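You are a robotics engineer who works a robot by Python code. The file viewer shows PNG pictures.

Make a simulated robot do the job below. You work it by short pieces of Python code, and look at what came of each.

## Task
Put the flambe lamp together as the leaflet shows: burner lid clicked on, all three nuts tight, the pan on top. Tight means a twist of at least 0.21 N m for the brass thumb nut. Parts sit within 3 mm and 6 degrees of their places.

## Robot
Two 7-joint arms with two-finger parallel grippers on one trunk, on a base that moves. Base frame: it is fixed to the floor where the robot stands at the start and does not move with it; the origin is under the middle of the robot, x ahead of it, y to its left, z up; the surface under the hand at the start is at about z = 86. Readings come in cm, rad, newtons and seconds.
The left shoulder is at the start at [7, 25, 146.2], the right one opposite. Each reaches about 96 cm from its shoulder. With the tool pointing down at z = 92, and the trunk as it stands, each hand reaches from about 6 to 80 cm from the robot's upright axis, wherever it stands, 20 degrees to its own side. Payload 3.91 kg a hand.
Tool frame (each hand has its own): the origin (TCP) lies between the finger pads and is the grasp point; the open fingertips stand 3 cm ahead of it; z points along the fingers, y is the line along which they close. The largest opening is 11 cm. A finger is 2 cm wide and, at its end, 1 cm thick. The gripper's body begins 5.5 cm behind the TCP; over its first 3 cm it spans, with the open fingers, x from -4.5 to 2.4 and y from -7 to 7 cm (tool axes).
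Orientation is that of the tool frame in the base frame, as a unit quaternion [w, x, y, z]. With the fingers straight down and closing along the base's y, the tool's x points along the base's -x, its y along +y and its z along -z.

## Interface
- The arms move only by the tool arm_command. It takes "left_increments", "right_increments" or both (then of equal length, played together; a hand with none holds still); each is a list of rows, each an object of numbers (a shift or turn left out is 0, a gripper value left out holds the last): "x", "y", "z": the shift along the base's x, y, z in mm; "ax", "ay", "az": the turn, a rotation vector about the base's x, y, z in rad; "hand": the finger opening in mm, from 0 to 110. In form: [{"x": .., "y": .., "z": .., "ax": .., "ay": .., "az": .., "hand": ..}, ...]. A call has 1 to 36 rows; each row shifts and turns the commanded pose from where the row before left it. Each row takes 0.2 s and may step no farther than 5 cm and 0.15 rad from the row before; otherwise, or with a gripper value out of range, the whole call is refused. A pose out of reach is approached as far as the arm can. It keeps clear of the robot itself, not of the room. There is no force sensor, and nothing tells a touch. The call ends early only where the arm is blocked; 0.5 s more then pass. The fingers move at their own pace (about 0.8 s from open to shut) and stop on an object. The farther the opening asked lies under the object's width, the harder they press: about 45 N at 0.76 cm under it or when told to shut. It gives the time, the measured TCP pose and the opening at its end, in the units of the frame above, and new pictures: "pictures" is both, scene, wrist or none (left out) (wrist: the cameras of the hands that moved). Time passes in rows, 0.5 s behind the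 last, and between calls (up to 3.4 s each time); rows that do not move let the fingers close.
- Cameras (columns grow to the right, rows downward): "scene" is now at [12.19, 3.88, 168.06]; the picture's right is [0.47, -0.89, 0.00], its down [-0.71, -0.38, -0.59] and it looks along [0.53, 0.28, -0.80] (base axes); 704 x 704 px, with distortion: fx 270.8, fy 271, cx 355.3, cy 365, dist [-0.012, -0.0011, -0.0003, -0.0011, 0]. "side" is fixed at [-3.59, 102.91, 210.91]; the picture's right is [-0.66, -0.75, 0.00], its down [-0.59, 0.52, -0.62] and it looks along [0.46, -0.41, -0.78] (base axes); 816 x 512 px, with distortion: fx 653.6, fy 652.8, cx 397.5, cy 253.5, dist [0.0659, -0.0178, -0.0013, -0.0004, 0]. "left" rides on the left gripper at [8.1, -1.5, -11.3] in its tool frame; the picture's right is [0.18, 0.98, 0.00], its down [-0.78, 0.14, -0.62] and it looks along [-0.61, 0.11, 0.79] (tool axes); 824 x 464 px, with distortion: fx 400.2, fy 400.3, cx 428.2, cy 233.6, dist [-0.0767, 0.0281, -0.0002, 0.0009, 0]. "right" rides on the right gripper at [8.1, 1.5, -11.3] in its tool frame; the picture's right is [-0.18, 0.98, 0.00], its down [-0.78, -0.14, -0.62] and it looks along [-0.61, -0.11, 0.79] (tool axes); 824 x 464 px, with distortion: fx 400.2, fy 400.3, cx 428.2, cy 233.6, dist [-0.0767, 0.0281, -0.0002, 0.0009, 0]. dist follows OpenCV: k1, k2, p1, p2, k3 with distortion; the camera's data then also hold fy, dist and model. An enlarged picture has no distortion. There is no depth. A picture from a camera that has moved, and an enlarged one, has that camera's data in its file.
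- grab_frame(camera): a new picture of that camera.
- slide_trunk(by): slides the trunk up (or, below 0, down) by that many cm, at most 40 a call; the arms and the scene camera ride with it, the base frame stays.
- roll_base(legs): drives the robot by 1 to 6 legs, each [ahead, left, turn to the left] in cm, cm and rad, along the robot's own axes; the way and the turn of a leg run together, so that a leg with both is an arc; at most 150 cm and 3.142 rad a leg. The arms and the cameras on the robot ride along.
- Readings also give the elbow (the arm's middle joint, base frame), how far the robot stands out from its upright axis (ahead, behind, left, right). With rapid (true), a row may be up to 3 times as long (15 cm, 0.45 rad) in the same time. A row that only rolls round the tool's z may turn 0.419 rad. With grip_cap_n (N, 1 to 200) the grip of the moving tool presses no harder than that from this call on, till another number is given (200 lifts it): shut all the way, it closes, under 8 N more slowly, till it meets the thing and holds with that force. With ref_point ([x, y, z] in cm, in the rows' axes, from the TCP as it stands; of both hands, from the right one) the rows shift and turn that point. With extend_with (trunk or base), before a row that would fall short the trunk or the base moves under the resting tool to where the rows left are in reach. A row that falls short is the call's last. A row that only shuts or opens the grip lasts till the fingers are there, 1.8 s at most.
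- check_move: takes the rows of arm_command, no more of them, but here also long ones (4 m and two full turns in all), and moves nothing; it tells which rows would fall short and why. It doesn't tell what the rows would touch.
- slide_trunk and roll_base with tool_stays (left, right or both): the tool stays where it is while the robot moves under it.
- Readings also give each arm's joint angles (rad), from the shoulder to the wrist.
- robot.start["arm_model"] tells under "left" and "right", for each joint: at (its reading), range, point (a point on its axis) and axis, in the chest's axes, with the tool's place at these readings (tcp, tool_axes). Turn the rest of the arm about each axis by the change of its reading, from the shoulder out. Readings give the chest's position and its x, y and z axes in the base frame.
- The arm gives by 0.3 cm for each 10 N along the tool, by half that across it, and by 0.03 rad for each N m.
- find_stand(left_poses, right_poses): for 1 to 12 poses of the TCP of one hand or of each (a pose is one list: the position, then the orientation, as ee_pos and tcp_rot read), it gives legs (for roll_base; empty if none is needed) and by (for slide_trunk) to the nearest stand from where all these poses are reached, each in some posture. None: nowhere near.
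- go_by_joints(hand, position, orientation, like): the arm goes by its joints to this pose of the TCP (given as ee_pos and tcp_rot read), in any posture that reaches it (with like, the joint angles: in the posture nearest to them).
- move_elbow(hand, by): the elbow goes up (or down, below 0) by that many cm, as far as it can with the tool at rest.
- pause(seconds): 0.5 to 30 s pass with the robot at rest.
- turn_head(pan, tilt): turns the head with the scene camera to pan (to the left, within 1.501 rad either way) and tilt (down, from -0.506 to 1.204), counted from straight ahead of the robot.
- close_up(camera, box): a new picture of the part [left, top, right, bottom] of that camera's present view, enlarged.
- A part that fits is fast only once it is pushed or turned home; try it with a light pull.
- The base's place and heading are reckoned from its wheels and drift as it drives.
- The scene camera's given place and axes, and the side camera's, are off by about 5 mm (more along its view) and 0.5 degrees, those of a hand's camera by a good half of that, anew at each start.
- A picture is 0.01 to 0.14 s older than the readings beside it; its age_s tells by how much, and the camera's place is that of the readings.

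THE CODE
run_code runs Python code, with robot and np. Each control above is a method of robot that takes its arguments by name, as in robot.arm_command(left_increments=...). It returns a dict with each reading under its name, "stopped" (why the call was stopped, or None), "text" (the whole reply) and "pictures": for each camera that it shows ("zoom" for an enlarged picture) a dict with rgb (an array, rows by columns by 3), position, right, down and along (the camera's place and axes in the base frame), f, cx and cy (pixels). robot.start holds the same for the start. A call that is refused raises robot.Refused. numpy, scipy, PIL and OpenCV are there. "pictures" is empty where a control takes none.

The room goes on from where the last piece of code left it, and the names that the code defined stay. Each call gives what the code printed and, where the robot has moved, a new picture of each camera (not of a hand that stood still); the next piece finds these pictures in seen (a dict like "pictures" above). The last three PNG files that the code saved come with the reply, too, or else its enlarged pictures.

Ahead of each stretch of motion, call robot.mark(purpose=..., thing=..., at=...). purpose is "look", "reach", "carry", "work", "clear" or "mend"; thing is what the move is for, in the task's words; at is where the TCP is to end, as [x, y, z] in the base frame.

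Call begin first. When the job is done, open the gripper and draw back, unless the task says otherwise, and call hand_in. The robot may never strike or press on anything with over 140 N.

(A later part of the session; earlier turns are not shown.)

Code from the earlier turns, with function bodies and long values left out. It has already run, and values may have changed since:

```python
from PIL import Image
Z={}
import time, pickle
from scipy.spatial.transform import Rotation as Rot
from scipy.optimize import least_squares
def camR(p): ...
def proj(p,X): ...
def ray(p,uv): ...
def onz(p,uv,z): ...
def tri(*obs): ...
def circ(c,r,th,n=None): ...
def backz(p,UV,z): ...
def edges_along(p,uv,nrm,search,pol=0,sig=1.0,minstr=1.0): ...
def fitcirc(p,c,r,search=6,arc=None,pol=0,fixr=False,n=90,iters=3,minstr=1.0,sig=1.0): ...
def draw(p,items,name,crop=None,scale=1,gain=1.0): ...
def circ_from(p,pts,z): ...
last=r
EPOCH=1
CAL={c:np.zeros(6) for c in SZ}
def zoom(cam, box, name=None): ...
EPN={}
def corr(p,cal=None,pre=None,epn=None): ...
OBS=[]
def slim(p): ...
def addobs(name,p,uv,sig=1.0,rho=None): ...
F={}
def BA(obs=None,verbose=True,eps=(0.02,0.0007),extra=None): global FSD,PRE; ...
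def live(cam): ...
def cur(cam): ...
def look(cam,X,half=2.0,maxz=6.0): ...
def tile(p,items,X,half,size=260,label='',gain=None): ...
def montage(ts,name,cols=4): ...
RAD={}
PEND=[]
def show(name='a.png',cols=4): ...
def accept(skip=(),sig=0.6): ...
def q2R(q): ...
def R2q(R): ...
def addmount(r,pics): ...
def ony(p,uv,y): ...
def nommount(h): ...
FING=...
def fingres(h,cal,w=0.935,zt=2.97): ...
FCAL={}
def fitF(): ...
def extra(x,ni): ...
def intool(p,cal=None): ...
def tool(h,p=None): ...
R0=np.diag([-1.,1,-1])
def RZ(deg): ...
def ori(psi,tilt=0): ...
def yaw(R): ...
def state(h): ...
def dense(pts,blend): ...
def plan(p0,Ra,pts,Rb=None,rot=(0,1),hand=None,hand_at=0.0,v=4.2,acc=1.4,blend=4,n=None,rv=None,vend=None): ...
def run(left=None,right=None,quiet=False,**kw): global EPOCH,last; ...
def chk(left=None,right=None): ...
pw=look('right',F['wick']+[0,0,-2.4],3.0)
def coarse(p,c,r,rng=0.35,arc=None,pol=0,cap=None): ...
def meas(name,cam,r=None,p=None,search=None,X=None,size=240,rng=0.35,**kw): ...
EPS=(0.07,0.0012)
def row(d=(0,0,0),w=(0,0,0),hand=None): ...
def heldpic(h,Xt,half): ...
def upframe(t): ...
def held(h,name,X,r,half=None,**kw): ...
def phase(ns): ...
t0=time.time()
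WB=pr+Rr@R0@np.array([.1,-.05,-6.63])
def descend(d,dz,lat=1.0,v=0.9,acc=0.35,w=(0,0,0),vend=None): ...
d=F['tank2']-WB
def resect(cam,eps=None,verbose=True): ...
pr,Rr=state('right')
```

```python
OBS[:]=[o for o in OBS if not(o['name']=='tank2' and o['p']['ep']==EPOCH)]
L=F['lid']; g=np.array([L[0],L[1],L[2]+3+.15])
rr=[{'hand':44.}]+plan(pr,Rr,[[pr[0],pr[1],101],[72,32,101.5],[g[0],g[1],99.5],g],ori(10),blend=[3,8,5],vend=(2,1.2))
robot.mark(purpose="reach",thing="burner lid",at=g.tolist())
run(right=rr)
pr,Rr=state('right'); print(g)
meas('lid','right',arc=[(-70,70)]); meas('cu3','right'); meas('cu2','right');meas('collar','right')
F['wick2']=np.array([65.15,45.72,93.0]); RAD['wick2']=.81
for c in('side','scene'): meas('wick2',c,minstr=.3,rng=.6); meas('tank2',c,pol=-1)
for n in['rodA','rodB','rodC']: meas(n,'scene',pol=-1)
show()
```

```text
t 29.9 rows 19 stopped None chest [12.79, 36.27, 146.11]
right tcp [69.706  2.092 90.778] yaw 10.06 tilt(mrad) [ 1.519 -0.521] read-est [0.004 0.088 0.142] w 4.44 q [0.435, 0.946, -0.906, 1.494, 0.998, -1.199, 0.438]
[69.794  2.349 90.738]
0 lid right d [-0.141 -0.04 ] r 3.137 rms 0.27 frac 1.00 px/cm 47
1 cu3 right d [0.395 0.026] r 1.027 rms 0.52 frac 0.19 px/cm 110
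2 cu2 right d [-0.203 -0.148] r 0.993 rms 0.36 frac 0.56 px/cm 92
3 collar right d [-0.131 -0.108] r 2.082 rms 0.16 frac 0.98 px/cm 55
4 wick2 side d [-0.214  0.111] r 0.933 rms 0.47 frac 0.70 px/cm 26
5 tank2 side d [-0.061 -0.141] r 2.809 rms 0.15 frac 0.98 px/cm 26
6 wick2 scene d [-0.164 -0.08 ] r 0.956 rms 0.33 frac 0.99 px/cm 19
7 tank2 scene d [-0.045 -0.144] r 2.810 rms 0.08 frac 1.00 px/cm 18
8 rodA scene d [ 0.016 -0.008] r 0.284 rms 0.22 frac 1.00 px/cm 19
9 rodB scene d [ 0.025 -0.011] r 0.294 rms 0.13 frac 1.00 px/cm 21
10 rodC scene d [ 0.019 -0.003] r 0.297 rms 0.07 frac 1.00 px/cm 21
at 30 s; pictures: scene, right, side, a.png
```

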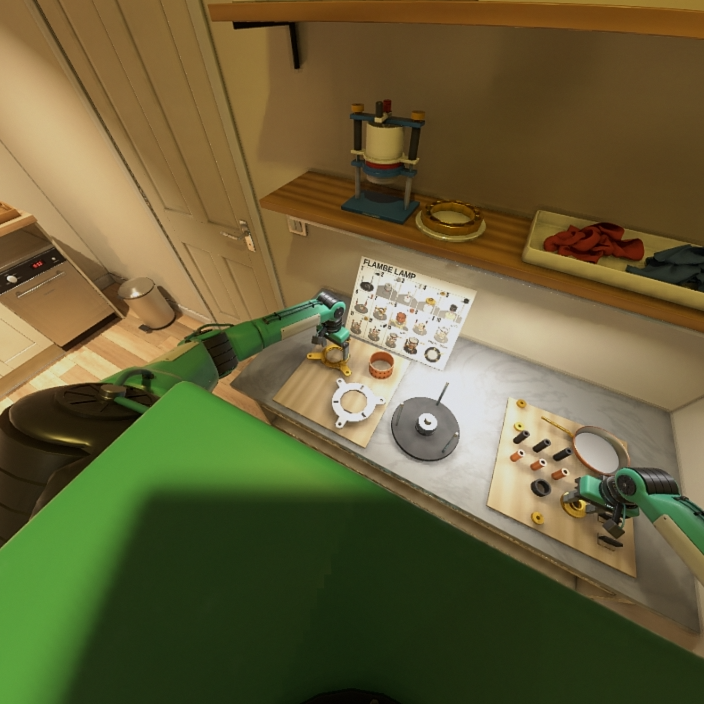

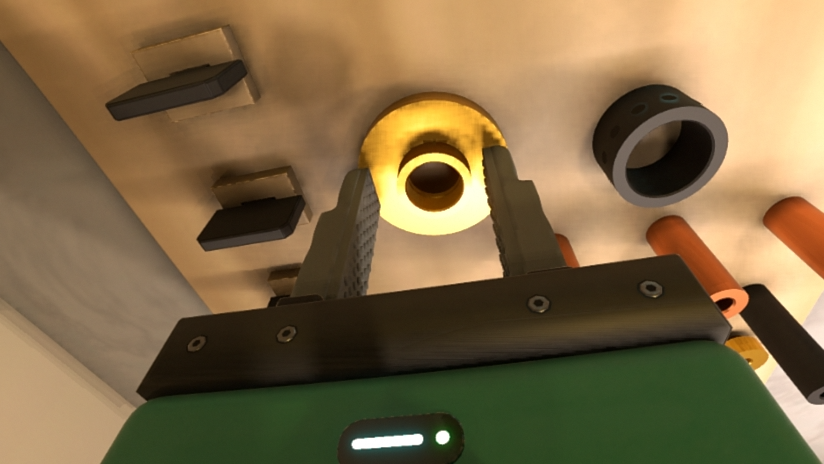

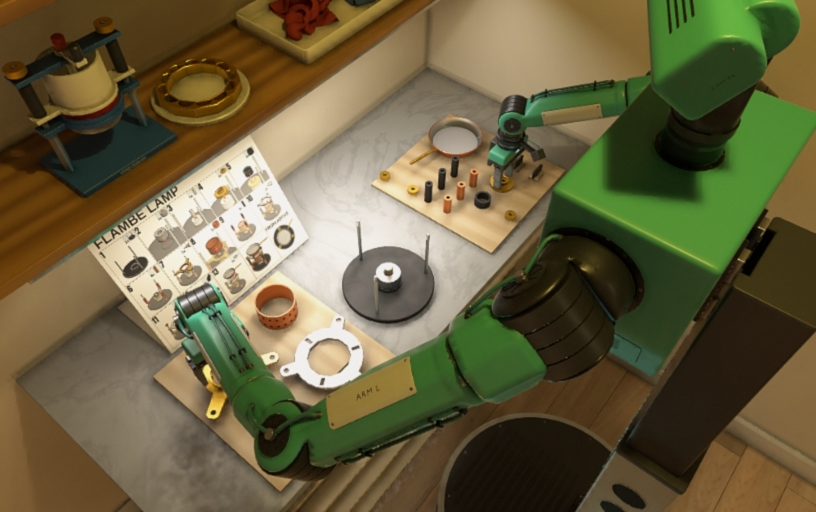

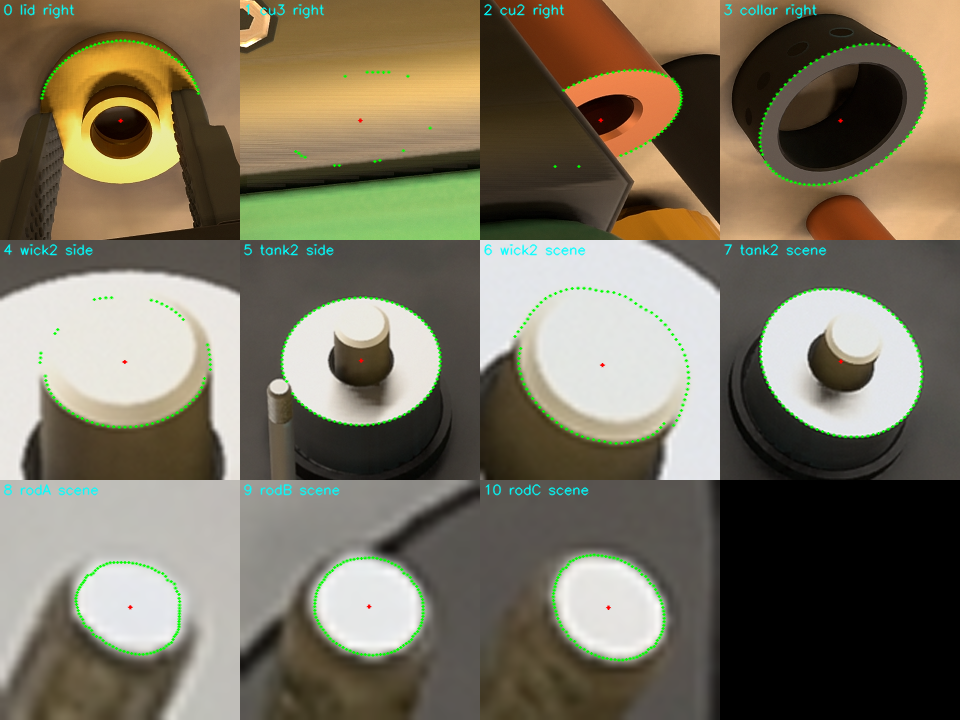

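```python
fs=[PEND[i][1] for i in (4,5,6,7)]
accept(skip=(1,2,4,5,6,7)); resect('right'); resect('scene')
print('tank',tri((corr(fs[1]['p']),fs[1]['uv']),(corr(fs[3]['p']),fs[3]['uv'])))
a=meas('wick2','side',r=.985,X=[65.15,45.72,92.7],arc=[(-80,80)],fixr=True); b=meas('wick2','scene',r=.985,X=[65.15,45.72,92.7],arc=[(-80,80)],fixr=True)
print('wick chamfer',tri((a['p'],a['uv']),(b['p'],b['uv']))); PEND.clear()
OBS[:]=[o for o in OBS if o['name']!='tank2']; F['tank2']=tri((corr(fs[1]['p']),fs[1]['uv']),(corr(fs[3]['p']),fs[3]['uv']))[0]
pr,Rr=state('right'); print('lid in hand',R0@Rr.T@(F['lid']-pr))
f=held('right','lid',R0@Rr.T@(F['lid']-pr),3.145,arc=[(-75,75),(140,220)]); show()
Z['fin1_7']=zoom('right',[95,15,290,135],'b.png'); Z['fin2_7']=zoom('right',[170,155,345,260],'c.png'); PEND.clear()
```

```text
resect right [ 0.037  0.114 -0.025] [ 0.525 -0.244 -0.075] sd [0.023 0.021 0.029] {'lid': 0.3, 'collar': 0.2}
resect scene [-0.008  0.004 -0.008] [0.08  0.121 0.005] sd [0.057 0.057 0.062] {'rodA': 0.1, 'rodB': 0.2, 'rodC': 0.1}
tank (array([65.158, 45.693, 90.7  ]), [0.0, 0.0])
0 wick2 side d [ 0.002 -0.08 ] r 0.985 rms 0.30 frac 0.92 px/cm 26
1 wick2 scene d [ 0.013 -0.056] r 0.985 rms 0.34 frac 0.93 px/cm 19
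wick chamfer (array([65.131, 45.661, 92.746]), [0.01, 0.01])
right tcp [69.786  2.131 90.873] yaw 10.07 tilt(mrad) [ 1.755 -1.047] read-est [-0.076  0.049  0.047] w 4.44 q [0.435, 0.946, -0.906, 1.494, 0.998, -1.199, 0.438]
lid in hand [ 0.041  0.208 -3.286]
0 lid right d [-0.018  0.006] r 3.146 rms 0.25 frac 0.98 px/cm 46
    at given z [ 0.024  0.214 -3.286]  by radius [ 0.021  0.214 -3.281]
at 30 s; pictures: a.png, b.png, c.png
```

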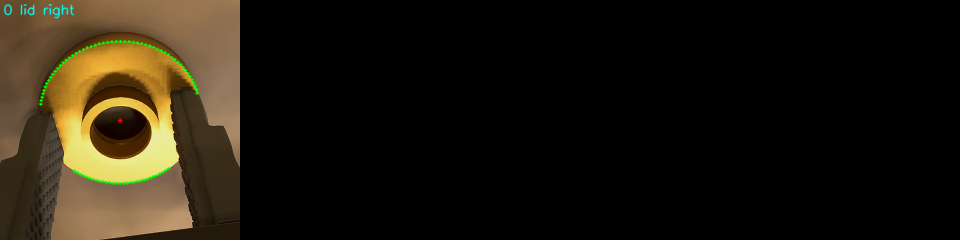

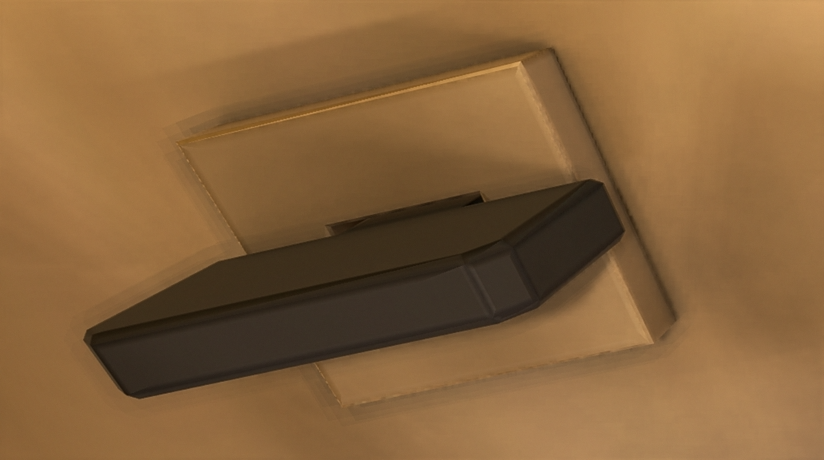

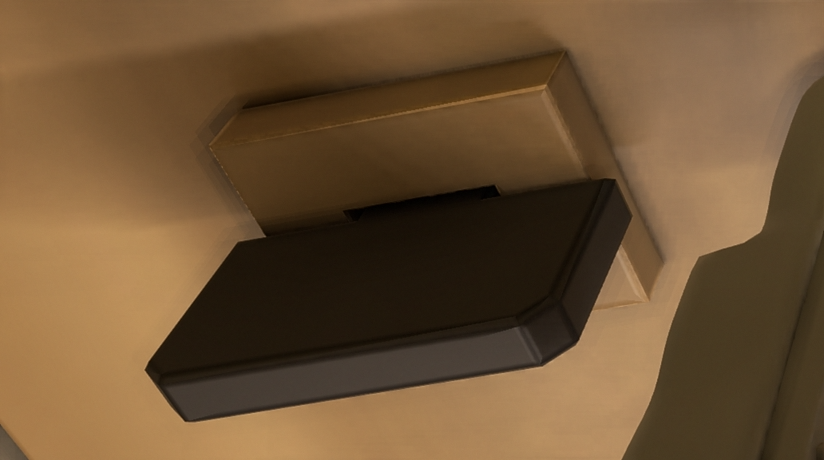

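```python
d=Rr@R0@np.array([.024,.214,-.28])
run(right=[row(d),row(),{'hand':0}],grip_cap_n=40)
pr,Rr=state('right')
f=held('right','lid',[0,0,-3.0],3.145,arc=[(-70,70),(160,200)]); PEND.clear()
HL=f['c_r'].copy()
assert abs(last['right_gripper_width']-2.85)<.3 and np.linalg.norm(HL[:2])<.3
T2=F['tank2']; g=np.array([T2[0],T2[1],92.95+.9+1.0-HL[2]])-np.r_[(ori(10)@R0@HL)[:2],0]-[.1,.2,0]
rr=plan(pr,Rr,[[pr[0],pr[1],102.5],[72,32,102.5],[g[0],g[1],102],g],ori(10),blend=[5,8,2.5],vend=(1.5,1.0))
robot.mark(purpose="carry",thing="burner lid onto the tank",at=[T2[0],T2[1],94.0])
run(right=rr)
pr,Rr=state('right'); print(g)
```

```text
t 31.0 rows 3 stopped None chest [12.77, 36.4, 146.04]
right tcp [69.827  2.444 90.87 ] yaw 10.11 tilt(mrad) [2.866 2.96 ] read-est [-0.157 -0.124  0.04 ] w 2.89 q [0.44, 0.939, -0.908, 1.489, 0.998, -1.206, 0.436]
0 lid right d [-0.173 -0.007] r 3.091 rms 0.25 frac 0.94 px/cm 46
    at given z [-0.173 -0.007 -3.   ]  by radius [-0.034 -0.033 -3.25 ]
t 35.0 rows 18 stopped None chest [12.93, 36.44, 146.2]
right tcp [64.89  45.686 97.41 ] yaw 10.11 tilt(mrad) [3.995 1.756] read-est [-0.06  -0.066  0.14 ] w 2.89 q [0.7, 0.206, -1.141, 1.468, 0.707, -1.613, 1.044]
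[65.085 45.531 98.1  ]
at 35 s; pictures: scene, right, side, 209_zoom.png
```

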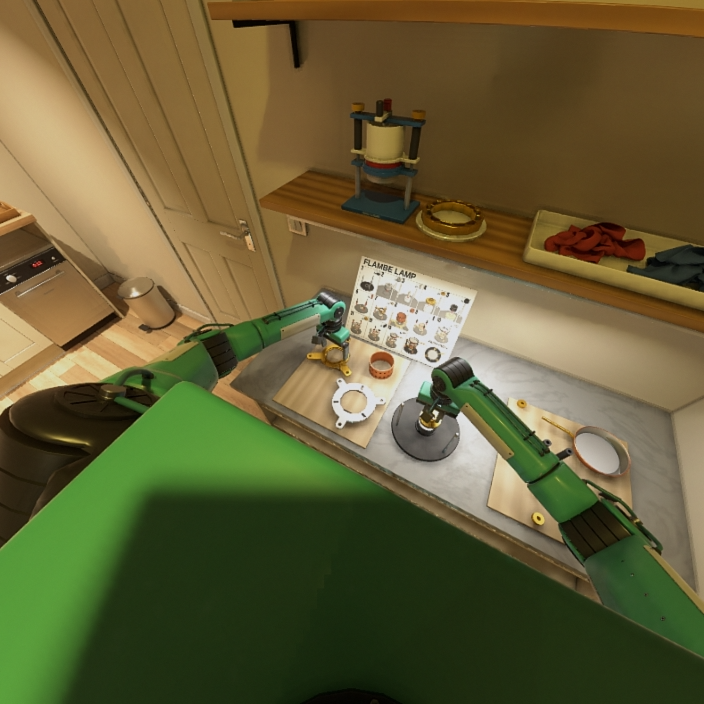

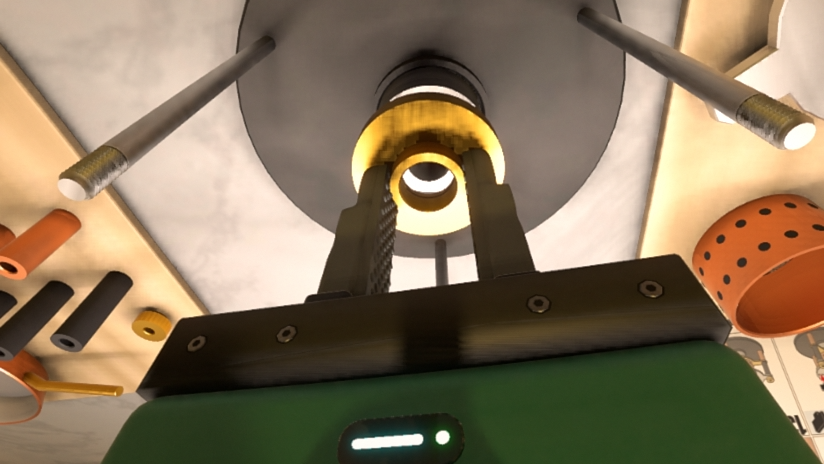

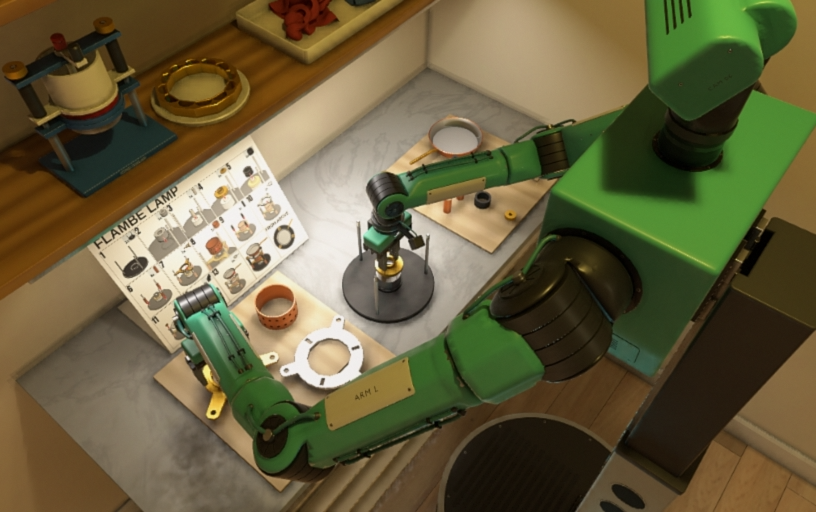

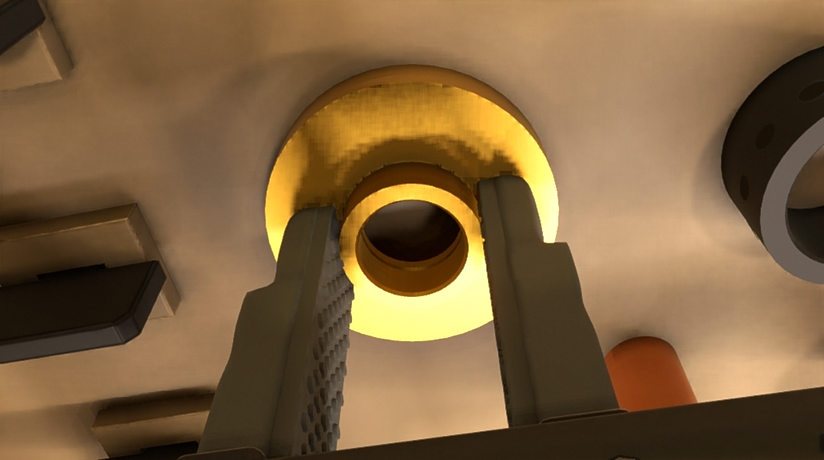

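```python
for n in ['rodB','rodC']: meas(n,'right',pol=-1)
for n in ['cu1','bk1','nut2']: meas(n,'right')
show('a.png',5); accept(); resect('right'); pr,Rr=state('right')
Z['rf9']=zoom('right',[345,130,510,222],'b.png')
Z['lf9']=zoom('left',[265,95,600,240],'c.png')
print(last['left_gripper_width'])
```

```text
0 rodB right d [-0.083 -0.022] r 0.294 rms 0.29 frac 1.00 px/cm 176
1 rodC right d [-0.112  0.138] r 0.293 rms 0.28 frac 1.00 px/cm 179
2 cu1 right d [-0.204  0.278] r 0.989 rms 0.07 frac 0.62 px/cm 63
3 bk1 right d [-0.273  0.293] r 0.987 rms 0.22 frac 0.99 px/cm 60
4 nut2 right d [-0.271  0.237] r 1.386 rms 0.47 frac 0.98 px/cm 53
resect right [-0.024  0.08  -0.027] [1.393 1.574 1.233] sd [0.008 0.007 0.005] {'rodB': 0.1, 'rodC': 0.2, 'cu1': 0.2, 'bk1': 0.5, 'nut2': 0.4}
right tcp [64.952 45.64  97.492] yaw 10.11 tilt(mrad) [1.99  0.372] read-est [-0.122 -0.02   0.058] w 2.89 q [0.7, 0.206, -1.141, 1.468, 0.707, -1.613, 1.044]
9.23
at 35 s; pictures: a.png, b.png, c.png
```

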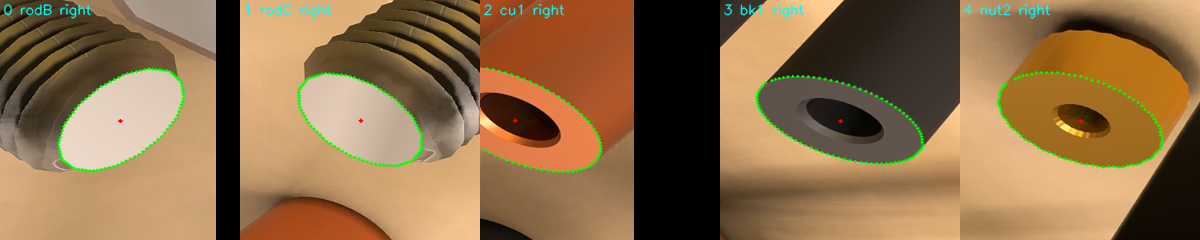

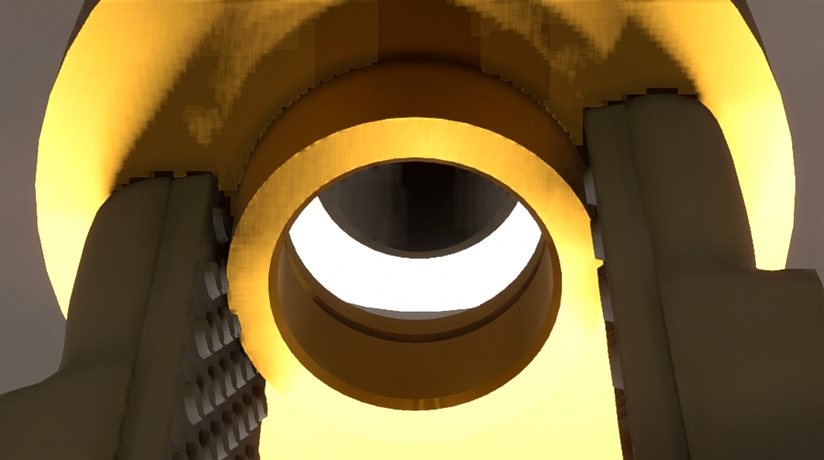

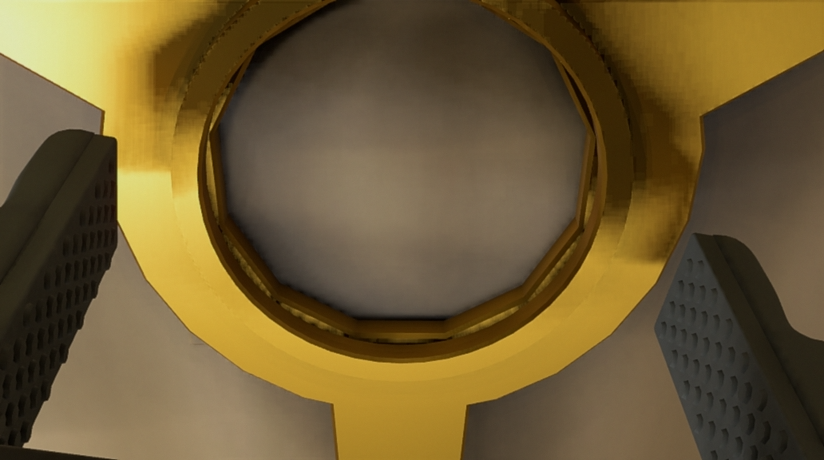

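```python
Z['pw']=pw
FING2={'right':[('pw',4.64,(212,236),(561,177)),('rf9',2.89,(214,172),(585,108))],'left':[('lf9',9.23,(116,138),(695,234))]}
def fingres(h,cal,w=0.95,dl=0.1,zt=2.98):
    out=[]
    for k,y,a,b,c in FING[h]:
        y=y+np.sign(y)*dl; p=intool(Z[k],cal); U=proj(p,[[w,y,zt],[-w,y,zt],[-w,y,-2.2]])
        t=U[2]-U[1]; t/=np.linalg.norm(t); e=np.array(c)-U[1]
        out+=list(U[0]-a)+list(U[1]-b)+[t[0]*e[1]-t[1]*e[0]]
    for k,op,a,b in FING2[h]:
        U=proj(intool(Z[k],cal),[[w,-op/2-dl,zt],[w,op/2+dl,zt]]); out+=list(U[0]-a)+list(U[1]-b)
    return np.array(out)
def fitF(verbose=False):
    f=lambda x:np.r_[fingres('left',x[:6],x[12],x[13])/1.5,fingres('right',x[6:12],x[12],x[13])/1.5,(x[3:6]-CAL['left'][3:])/.0007,(x[9:12]-CAL['right'][3:])/.0007]
    s=least_squares(f,np.r_[np.zeros(12),.95,.1]); FCAL['left'],FCAL['right']=s.x[:6],s.x[6:12]
    if verbose: print(s.x,s.fun[:-6]*1.5)
fitF(True)
EPS=(0.07,0.0015)
sol=BA(eps=EPS,extra=extra); fitF(True)
for n in F: print(n,F[n])
for k,v in EPN.items(): print(k,v[:3],v[3:]*1000)
pr,Rr=state('right')
f=held('right','lid',[0,0,-3.0],3.145,arc=[(-70,70),(160,200)]); 
f2=held('right','boss',[0,0,-1.95],1.165,pol=1); show(); PEND.clear()
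```

```text
[-0.003  0.259  0.275 -0.002  0.001 -0.001 -0.027  0.007 -0.229 -0.003  0.001 -0.002  0.962  0.079] [ 0.616 -0.066  0.276  2.331 -1.172  0.098 -0.644 -0.962  0.895  1.69   0.659 -0.416 -1.599 -0.624 -0.8   -2.602  0.901 -0.343 -0.124 -0.406 -1.171
 -0.483 -0.282  1.24   0.865 -0.919 -0.453 -0.08  -0.865  1.042  0.36   2.775]
scene [ 0.226  0.087 -0.487] [0.191 0.186 0.03 ] sd [0.098 0.104 0.076] [0.074 0.074 0.066]
side [-0.083  0.123 -0.083] [-0.054  0.061 -0.074] sd [0.168 0.149 0.102] [0.058 0.063 0.068]
left [-0.053  0.252  0.281] [-0.114  0.077 -0.067] sd [0.047 0.049 0.049] [0.11  0.087 0.073]
right [ 0.023 -0.022 -0.245] [-0.139  0.083 -0.099] sd [0.047 0.048 0.049] [0.069 0.062 0.061]
pre [ 0.056 -0.09   0.005] rms 0.3248309253914663 129
[-0.004  0.26   0.276 -0.002  0.001 -0.001 -0.017  0.    -0.227 -0.002  0.001 -0.002  0.962  0.079] [ 0.623 -0.078  0.273  2.326 -1.179  0.091 -0.63  -0.972  0.91   1.704  0.668 -0.423 -1.603 -0.616 -0.751 -2.733  0.961 -0.493 -0.348 -0.233 -1.075
 -0.325 -0.164  0.925  0.882 -0.973 -0.408 -0.038 -0.835  0.981  0.401  2.82 ]
rodA [ 74.276  46.406 101.397]
rodB [ 59.927  53.344 101.398]
rodC [ 61.103  37.455 101.398]
ring [65.101 45.734 88.009]
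nut3 [91.663 24.056 88.225]
nut2 [82.888 21.928 88.225]
nut1 [60.12   9.496 88.224]
cu1 [72.396 19.671 91.737]
cu2 [73.472 13.962 91.737]
cu3 [74.546  8.255 91.739]
bk1 [78.299 20.78  92.927]
bk2 [79.379 15.068 92.928]
bk3 [80.457  9.354 92.926]
th1 [63.298 61.591 89.132]
th2 [48.375 67.194 89.133]
th3 [60.68  77.324 89.132]
sh1 [77.607 87.844 88.919]
sh2 [65.299 77.721 88.92 ]
sh3 [62.691 93.445 88.919]
wind [74.972 69.795 91.826]
tank [49.968 86.486 90.336]
boss [69.726  2.305 88.683]
collar [68.282 11.069 89.132]
wick [74.35  -3.947 91.961]
pan [89.128  0.439 89.62 ]
cornerR [92.543 27.974 86.606]
cornerL [47.901 56.867 86.345]
lid [69.676  2.304 87.729]
tank2 [65.158 45.693 90.7  ]
wick2 [65.15 45.72 93.  ]
('left', 0) [0.056 0.016 0.031] [ 0.23  -1.168  0.825]
('left', 1) [-0.096 -0.037 -0.002] [-0.956  1.495 -1.203]
('right', 0) [-0.06  -0.031  0.025] [-0.969  1.37  -0.432]
('right', 1) [-0.007 -0.039 -0.088] [-0.357 -0.966 -0.584]
('scene', 0) [ 0.009 -0.009 -0.02 ] [-0.378  0.321  0.361]
('scene', 1) [ 0.032  0.022 -0.005] [ 0.146 -0.089 -0.248]
('left', 2) [-0.009 -0.01  -0.001] [-0.063  0.058  0.006]
('right', 2) [ 0.052 -0.037  0.018] [-0.431  0.089 -0.331]
('scene', 2) [-0.025 -0.012  0.025] [ 0.343 -0.17  -0.075]
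('left', 4) [-0.053  0.017 -0.021] [ 0.127  0.292 -0.121]
('left', 6) [0.028 0.036 0.016] [ 0.295 -0.429  0.28 ]
('right', 6) [ 0.043 -0.085  0.07 ] [-0.591 -1.073 -0.49 ]
('right', 7) [ 0.067  0.048 -0.046] [ 0.751 -0.092  1.128]
('right', 8) [ 0.013  0.063 -0.008] [ 0.426 -0.118 -0.195]
('scene', 8) [-0.007  0.003 -0.006] [ 0.097  0.139 -0.005]
('right', 10) [-0.038  0.041 -0.007] [0.726 1.056 0.586]
right tcp [64.943 45.613 97.444] yaw 10.10 tilt(mrad) [2.693 1.013] read-est [-0.113  0.007  0.106] w 2.89 q [0.7, 0.206, -1.141, 1.468, 0.707, -1.613, 1.044]
0 lid right d [-0.165 -0.007] r 3.135 rms 0.15 frac 1.00 px/cm 46
    at given z [-0.165 -0.007 -3.   ]  by radius [-0.14  -0.012 -3.045]
1 boss right d [-0.201  0.002] r 1.154 rms 0.10 frac 1.00 px/cm 111
    at given z [-0.201  0.002 -1.95 ]  by radius [-0.123 -0.013 -2.082]
at 35 s; pictures: a.png
```

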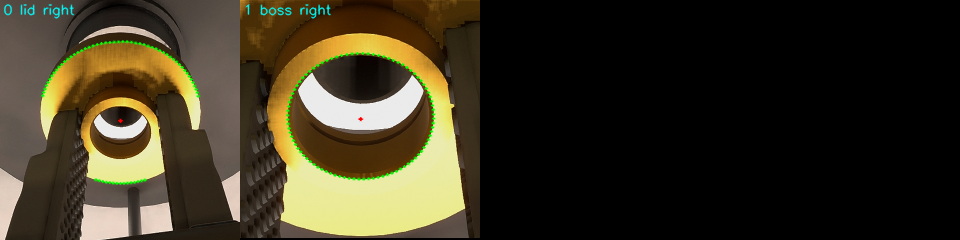

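```python
sh=np.array([-.115,-.028,.16]); F['tank2']=F['tank2']+sh; F['wick2']=np.array([65.016,45.632,93.1])
HL=np.array([-.15,-.01,-3.02]); LC=pr+Rr@R0@HL; d=F['tank2']-LC; print(LC,d)
def lev(R,psi=None): return Rot.from_matrix(ori(yaw(R) if psi is None else psi)@R.T).as_rotvec()
run(right=descend(d,2.45,lat=.3,v=.6,acc=.25))
def loc(names=('cu1','bk1','nut2'),cam='right',extra_=()):
    PEND.clear()
    for n in names: meas(n,cam,**({'pol':-1} if n[:3]=='rod' else {}))
    bad=[i for i,(n,f,t) in enumerate(PEND) if f is None or f['frac']<.55 or abs(f['r']/RAD[n]-1)>.04]
    ts=[t for _,_,t in PEND]; accept(skip=bad); print('dropped',bad); resect(cam); return ts
ts=loc(('rodB','rodC','cu1','bk1','nut2'))
pr,Rr=state('right'); print('lid',pr+Rr@R0@HL)
f=meas('ring','right',r=3.285,arc=[(-55,55)],pol=-1,minstr=.3,fixr=True,rng=.2)
a=meas('lidtop','side',r=3.14,X=pr+Rr@R0@HL,arc=[(-80,80)]); montage(ts+[t for _,_,t in PEND],'a.png',4); PEND.clear()
p=look('side',F['tank2'],3.6); Image.fromarray(p['rgb']).save('b.png')
```

```text
[64.794 45.585 94.424] [ 0.249  0.08  -3.564]
t 37.0 rows 7 stopped None chest [12.93, 36.42, 146.2]
0 rodB right no fit
1 rodC right d [-0.216  0.279] r 0.385 rms 0.29 frac 0.20 px/cm 158
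2 cu1 right no fit
3 bk1 right d [-0.025 -0.064] r 1.001 rms 0.24 frac 0.99 px/cm 62
4 nut2 right d [-0.016 -0.078] r 1.400 rms 0.49 frac 0.97 px/cm 55
dropped [0, 1, 2]
resect right [ 0.043  0.012 -0.005] [-0.198 -0.783  0.415] sd [0.053 0.043 0.04 ] {'bk1': 0.3, 'nut2': 0.4}
right tcp [65.209 45.527 95.018] yaw 10.17 tilt(mrad) [ 2.206 -0.566] read-est [ 0.081 -0.047  0.112] w 2.89 q [0.684, 0.195, -1.148, 1.408, 0.689, -1.562, 1.018]
lid [65.065 45.498 91.997]
0 ring right d [-0.027 -0.05 ] r 3.285 rms 0.14 frac 1.00 px/cm 44
1 lidtop side d [0.03  0.051] r 3.151 rms 0.26 frac 0.98 px/cm 26
at 37 s; pictures: scene, right, side, a.png, b.png
```

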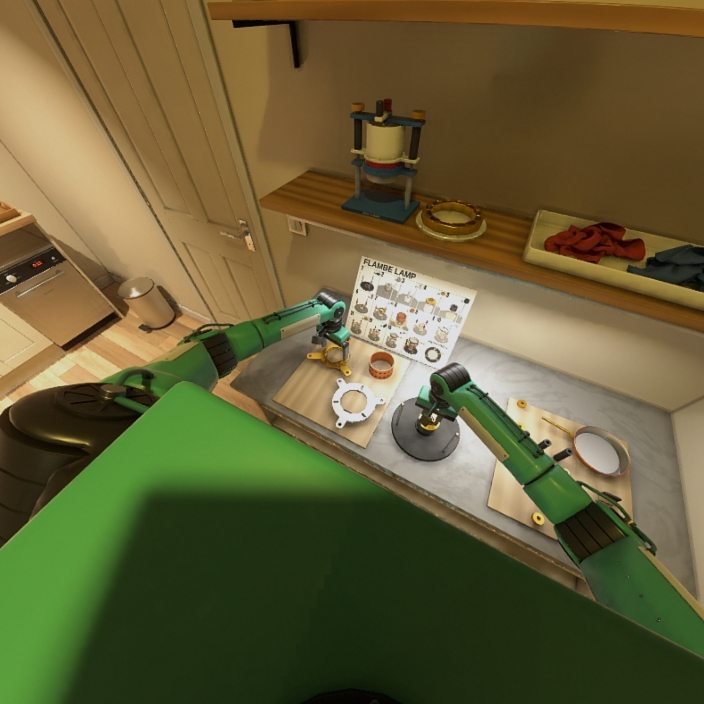

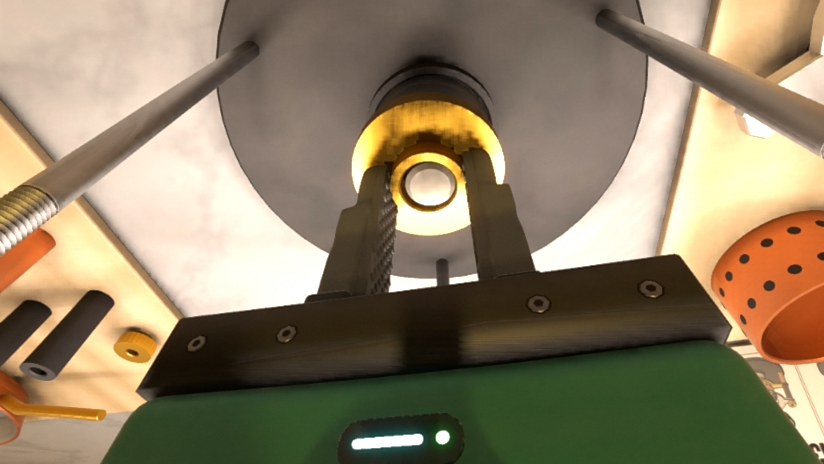

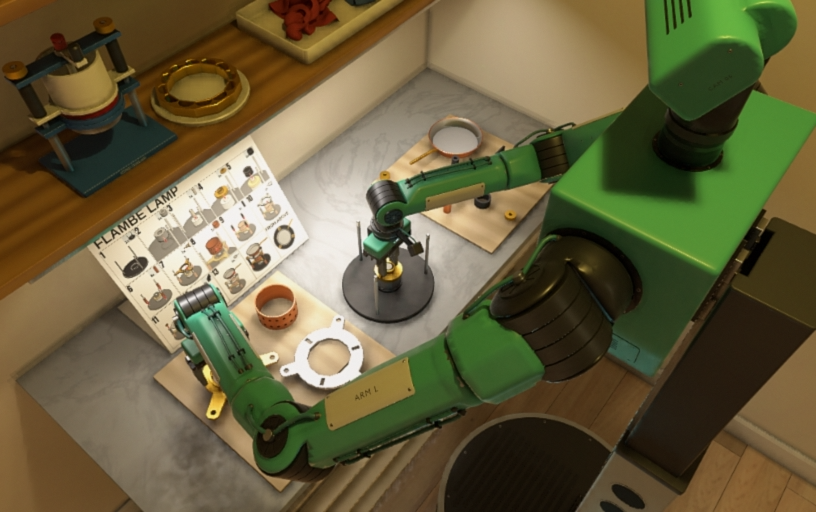

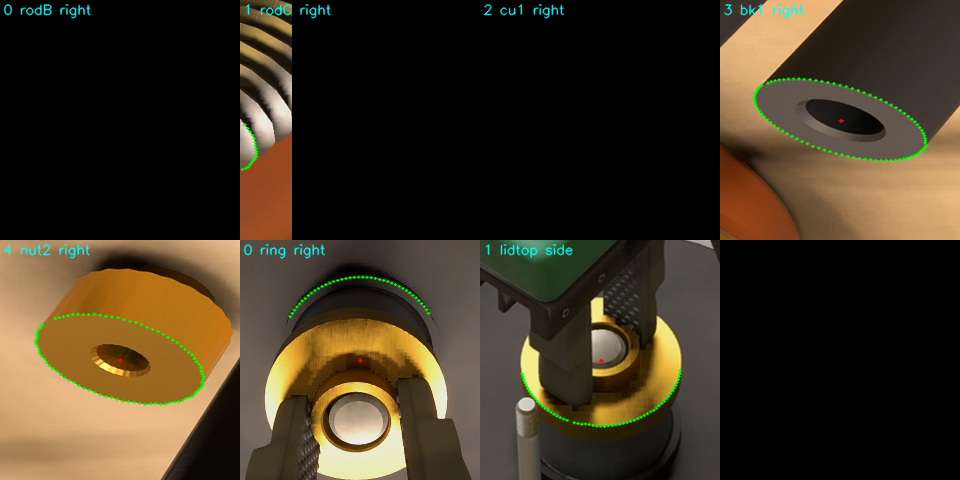

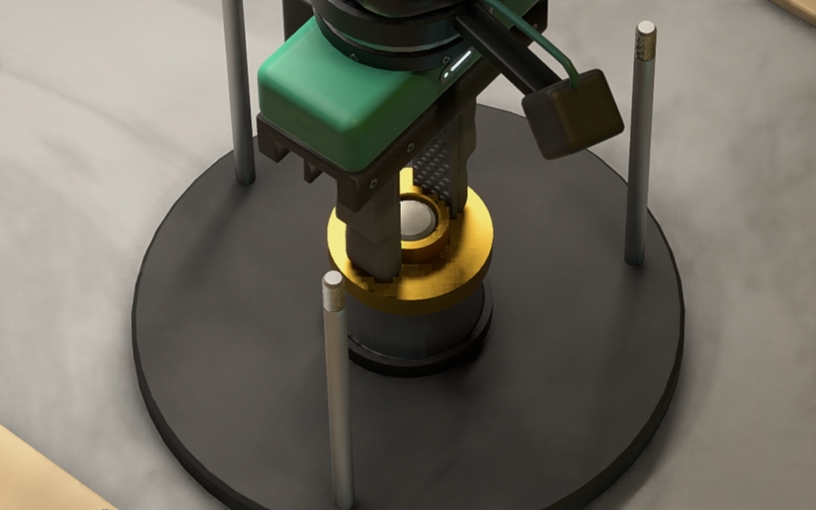

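```python
PEND.clear()
robot.mark(purpose="work",thing="press the burner lid until it clicks on",at=[65.2,45.68,94.2])
run(right=descend([-.03,.13,0],2.05,lat=.15,v=.35,acc=.15))
ts=loc(('bk1','nut2'))
pr,Rr=state('right')
f=held('right','lid',HL,3.14,arc=[(-70,70),(160,200)]); print('lid',pr+Rr@R0@f['c_r'])
f=meas('ring','right',r=3.285,arc=[(-55,55)],pol=-1,minstr=.3,fixr=True,rng=.2)
a=meas('lidtop','side',r=3.14,X=pr+Rr@R0@HL,arc=[(-80,80)]); montage(ts+[t for _,_,t in PEND],'a.png',5); PEND.clear()
p=look('side',F['tank2'],3.6); Image.fromarray(p['rgb']).save('b.png')
```

```text
t 38.8 rows 8 stopped None chest [12.49, 36.28, 146.13]
0 bk1 right d [-0.122  0.201] r 0.996 rms 0.24 frac 0.99 px/cm 62
1 nut2 right d [-0.1    0.183] r 1.395 rms 0.54 frac 0.98 px/cm 55
dropped []
resect right [-0.061  0.046  0.01 ] [0.057 1.536 0.24 ] sd [0.053 0.043 0.039] {'bk1': 0.6, 'nut2': 0.9}
right tcp [65.178 45.726 94.326] yaw 9.89 tilt(mrad) [-1.957 -1.724] read-est [0.062 0.134 0.104] w 2.89 q [0.682, 0.178, -1.152, 1.372, 0.681, -1.548, 1.011]
0 lid right d [-0.006 -0.002] r 3.136 rms 0.20 frac 0.97 px/cm 46
    at given z [-0.156 -0.012 -3.02 ]  by radius [-0.146 -0.014 -3.039]
lid [65.042 45.682 91.287]
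1 ring right d [-0.039 -0.008] r 3.285 rms 0.17 frac 1.00 px/cm 44
2 lidtop side d [0.024 0.043] r 3.151 rms 0.21 frac 0.88 px/cm 26
at 39 s; pictures: scene, right, side, a.png, b.png
```

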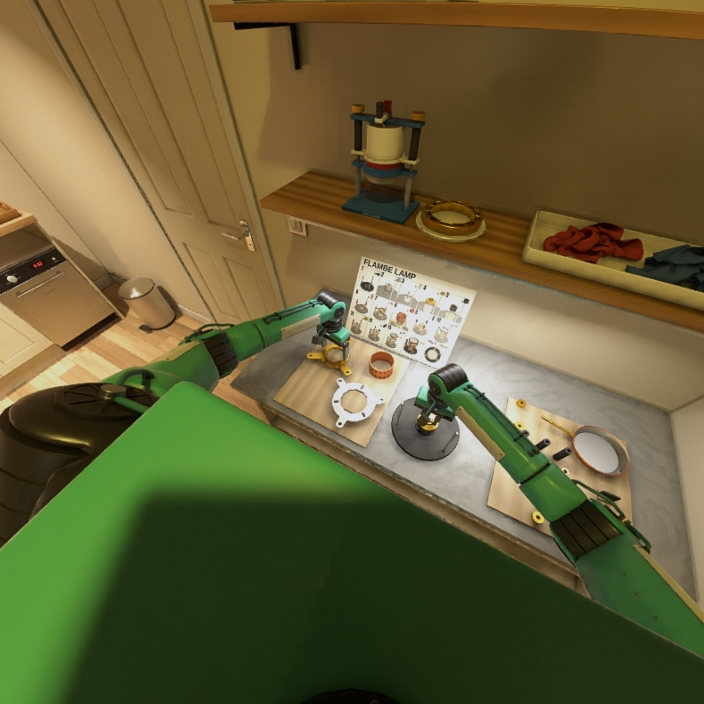

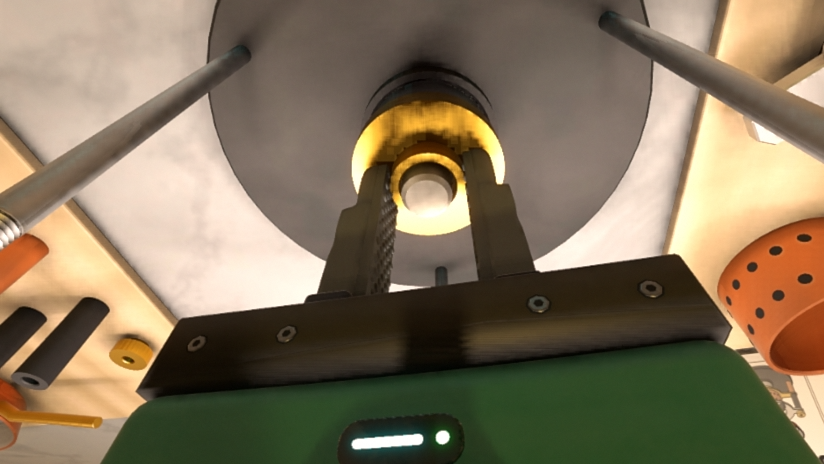

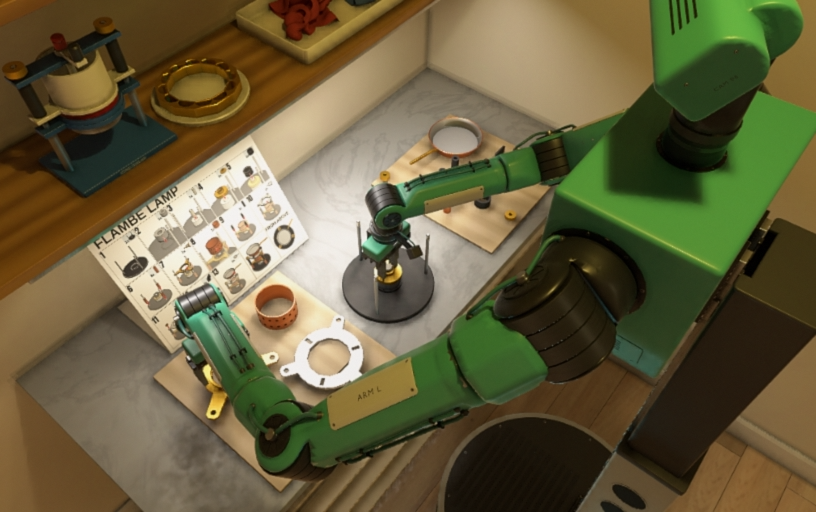

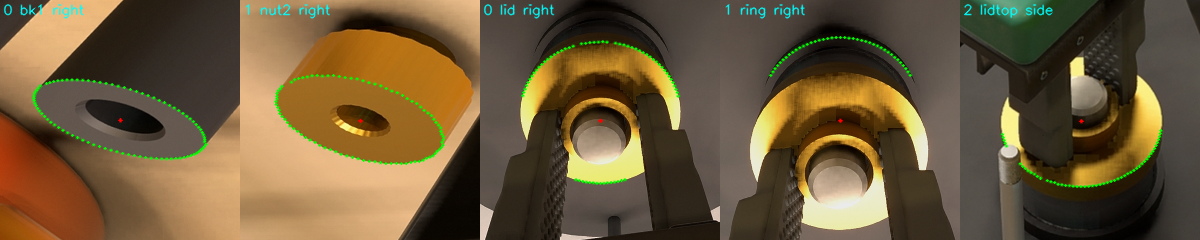

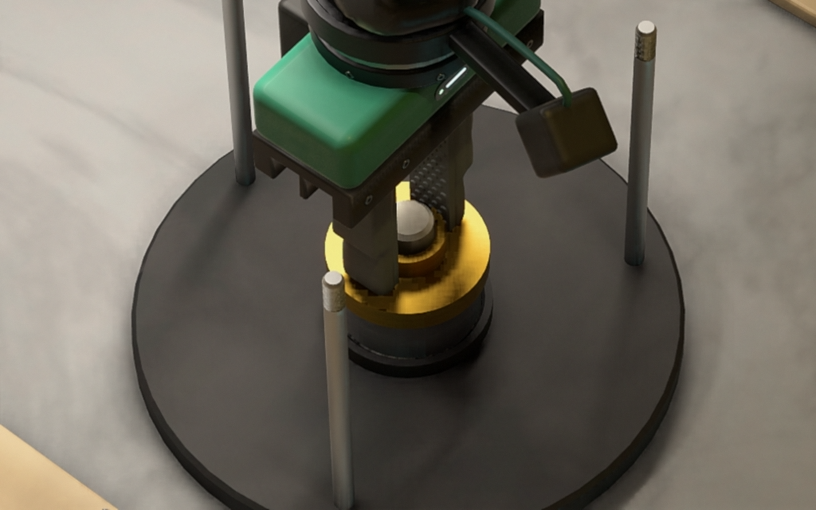

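```python
w0=held('right','wick',[-.15,0,-1.45],.985,arc=[(-80,80)],minstr=.3,fixr=True)
robot.mark(purpose="work",thing="light pull to check that the burner lid holds",at=[65.18,45.73,94.75])
run(right=[row([0,0,z]) for z in(.25,.45,.45,.35,.25)])
t0=[t for _,_,t in PEND]
ts=loc(('bk1','nut2'))
pr,Rr=state('right')
w1=held('right','wick',[-.15,0,-1.45],.985,arc=[(-80,80)],minstr=.3,fixr=True)
a=meas('lidtop','side',r=3.14,X=pr+Rr@R0@HL,arc=[(-80,80)]); montage(t0+ts+[t for _,_,t in PEND],'a.png',5); PEND.clear()
p=look('side',F['tank2'],3.6); Image.fromarray(p['rgb']).save('b.png')
```

```text
0 wick right d [ 0.015 -0.059] r 0.985 rms 0.20 frac 1.00 px/cm 126
    at given z [-0.135 -0.059 -1.45 ]  by radius [-0.135 -0.059 -1.45 ]
t 40.2 rows 5 stopped None chest [12.94, 36.48, 146.18]
0 bk1 right d [ 0.171 -0.01 ] r 1.005 rms 0.18 frac 0.98 px/cm 61
1 nut2 right d [0.15  0.046] r 1.403 rms 0.49 frac 0.98 px/cm 54
dropped []
resect right [-0.072 -0.058  0.03 ] [-0.178  1.128 -1.14 ] sd [0.053 0.043 0.039] {'bk1': 0.5, 'nut2': 0.7}
right tcp [65.198 45.855 94.677] yaw 9.64 tilt(mrad) [-0.695  1.775] read-est [ 0.072 -0.035  0.013] w 2.89 q [0.681, 0.185, -1.147, 1.395, 0.681, -1.56, 1.021]
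0 wick right d [ 0.015 -0.056] r 0.985 rms 0.22 frac 1.00 px/cm 126
    at given z [-0.135 -0.056 -1.45 ]  by radius [-0.135 -0.056 -1.45 ]
1 lidtop side d [0.01  0.019] r 3.150 rms 0.25 frac 0.87 px/cm 26
at 40 s; pictures: scene, right, side, a.png, b.png
```

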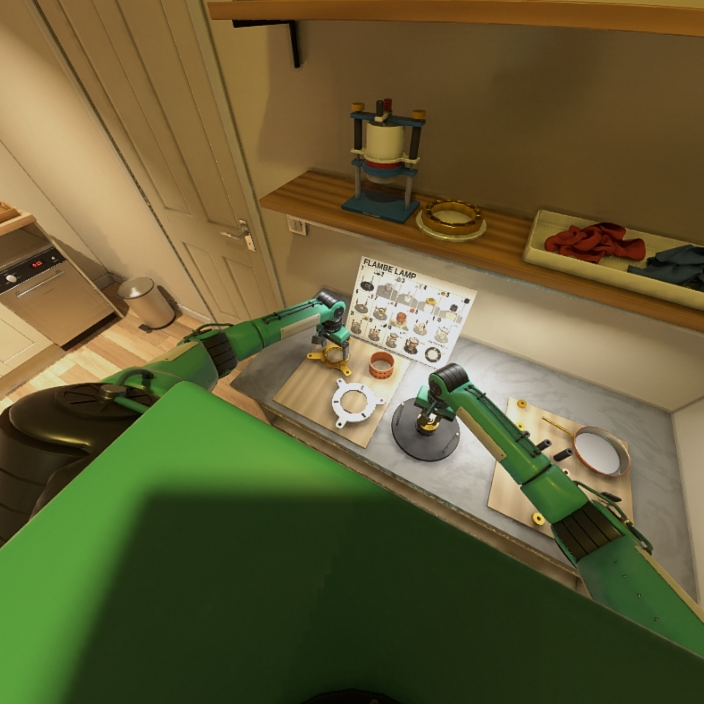

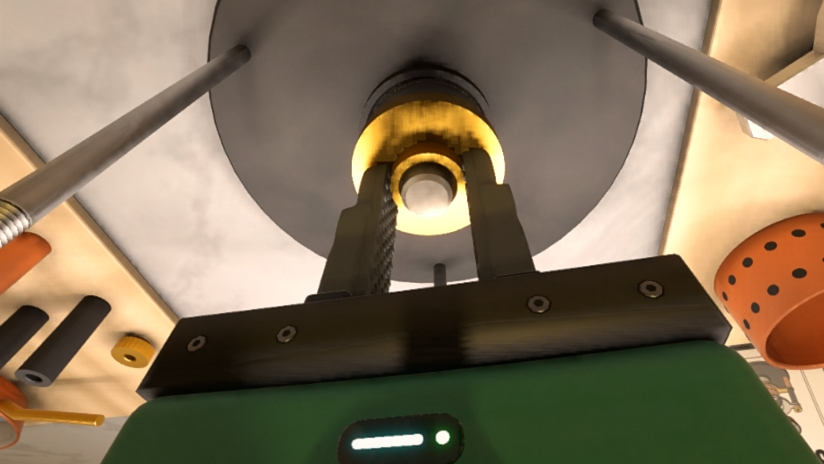

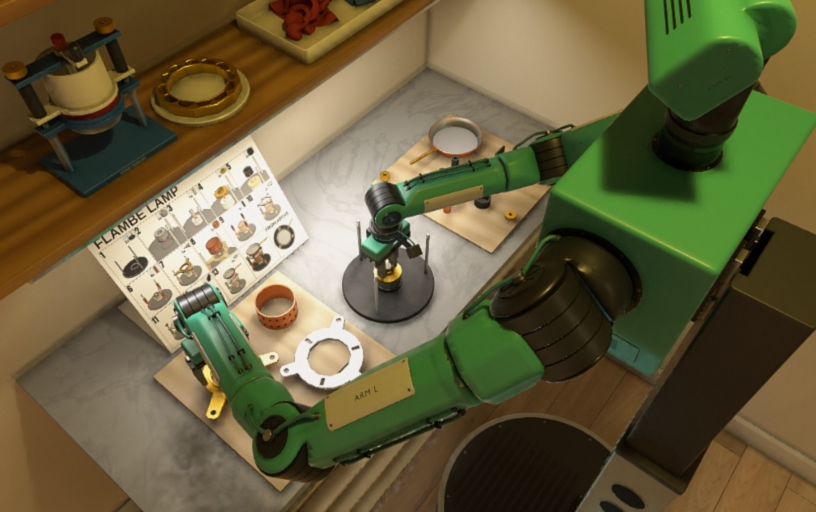

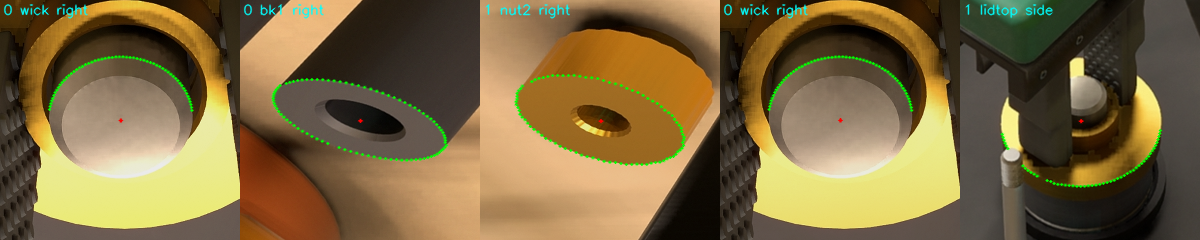

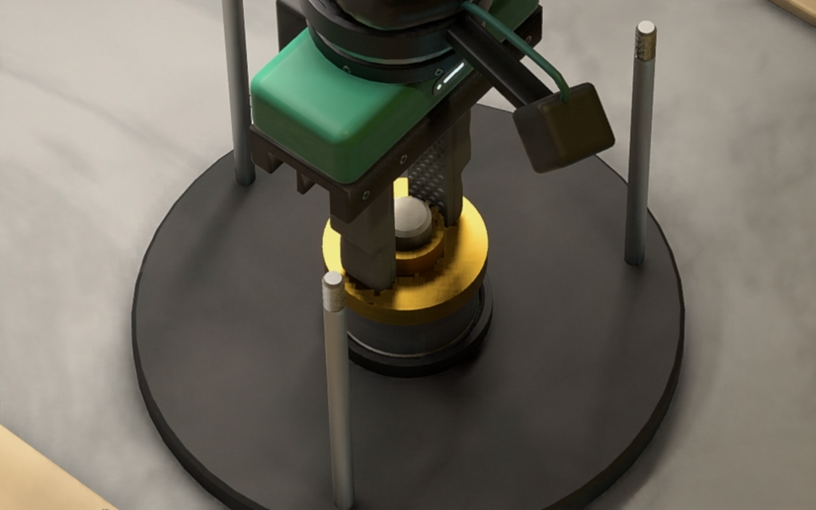

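```python
K=F['collar']; g=np.array([K[0],K[1],90.4])
p0=pr+[0,-.06,-.40]
rr=[row([0,-.04,-.2]),row([0,-.02,-.2]),{'hand':46.}]+plan(p0,Rr,[[p0[0],p0[1],101],[71,32,101.5],[g[0],g[1],98.5],g],ori(10),blend=[3,8,4.5],vend=(2,1.2),hand=58,hand_at=.5)
robot.mark(purpose="reach",thing="flame collar (after setting the burner back in its ring)",at=g.tolist())
run(right=rr)
ts=loc(('collar','cu1','nut1'))
pr,Rr=state('right'); print(g, 'collar in hand',R0@Rr.T@(F['collar']-pr))
ts+=loc(('rodA','rodB','rodC'),'scene')
fs=[meas('lid2',c,r=3.14,X=[65.1,45.73,91.27]) for c in('side','scene')]
F['lid2'],e=tri(*[(f['p'],f['uv']) for f in fs]); RAD['lid2']=3.14; print(F['lid2'],e)
montage(ts+[t for _,_,t in PEND],'a.png',4); PEND.clear()
```

```text
t 45.2 rows 19 stopped None chest [12.95, 36.31, 146.03]
0 collar right d [-0.04  -0.033] r 2.091 rms 0.17 frac 0.98 px/cm 68
1 cu1 right d [0.42  0.046] r 1.010 rms 0.53 frac 0.13 px/cm 103
2 nut1 right d [ 0.384 -0.168] r 1.214 rms 0.43 frac 0.10 px/cm 73
dropped [1, 2]
resect right [0.029 0.029 0.003] [ 0.205 -0.204 -0.021] sd [0.024 0.025 0.07 ] {'collar': 0.1}
right tcp [68.43  10.966 90.497] yaw 10.19 tilt(mrad) [0.357 0.065] read-est [-0.12   0.134  0.063] w 5.78 q [0.478, 0.836, -0.979, 1.571, 0.895, -1.272, 0.62]
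[68.282 11.069 90.4  ] collar in hand [-0.127  0.128 -1.365]
0 rodA scene d [0.028 0.013] r 0.285 rms 0.22 frac 1.00 px/cm 19
1 rodB scene d [ 0.02  -0.003] r 0.292 rms 0.11 frac 1.00 px/cm 21
2 rodC scene d [0.019 0.001] r 0.299 rms 0.08 frac 1.00 px/cm 21
dropped [0]
resect scene [-0.004  0.003 -0.004] [ 0.127  0.092 -0.043] sd [0.061 0.06  0.065] {'rodB': 0.1, 'rodC': 0.1}
0 lid2 side d [ 0.02  -0.056] r 3.159 rms 0.12 frac 0.96 px/cm 26
1 lid2 scene d [ 0.02  -0.066] r 3.157 rms 0.08 frac 1.00 px/cm 18
[65.129 45.665 91.253] [0.0, 0.0]
at 45 s; pictures: scene, right, side, a.png
```

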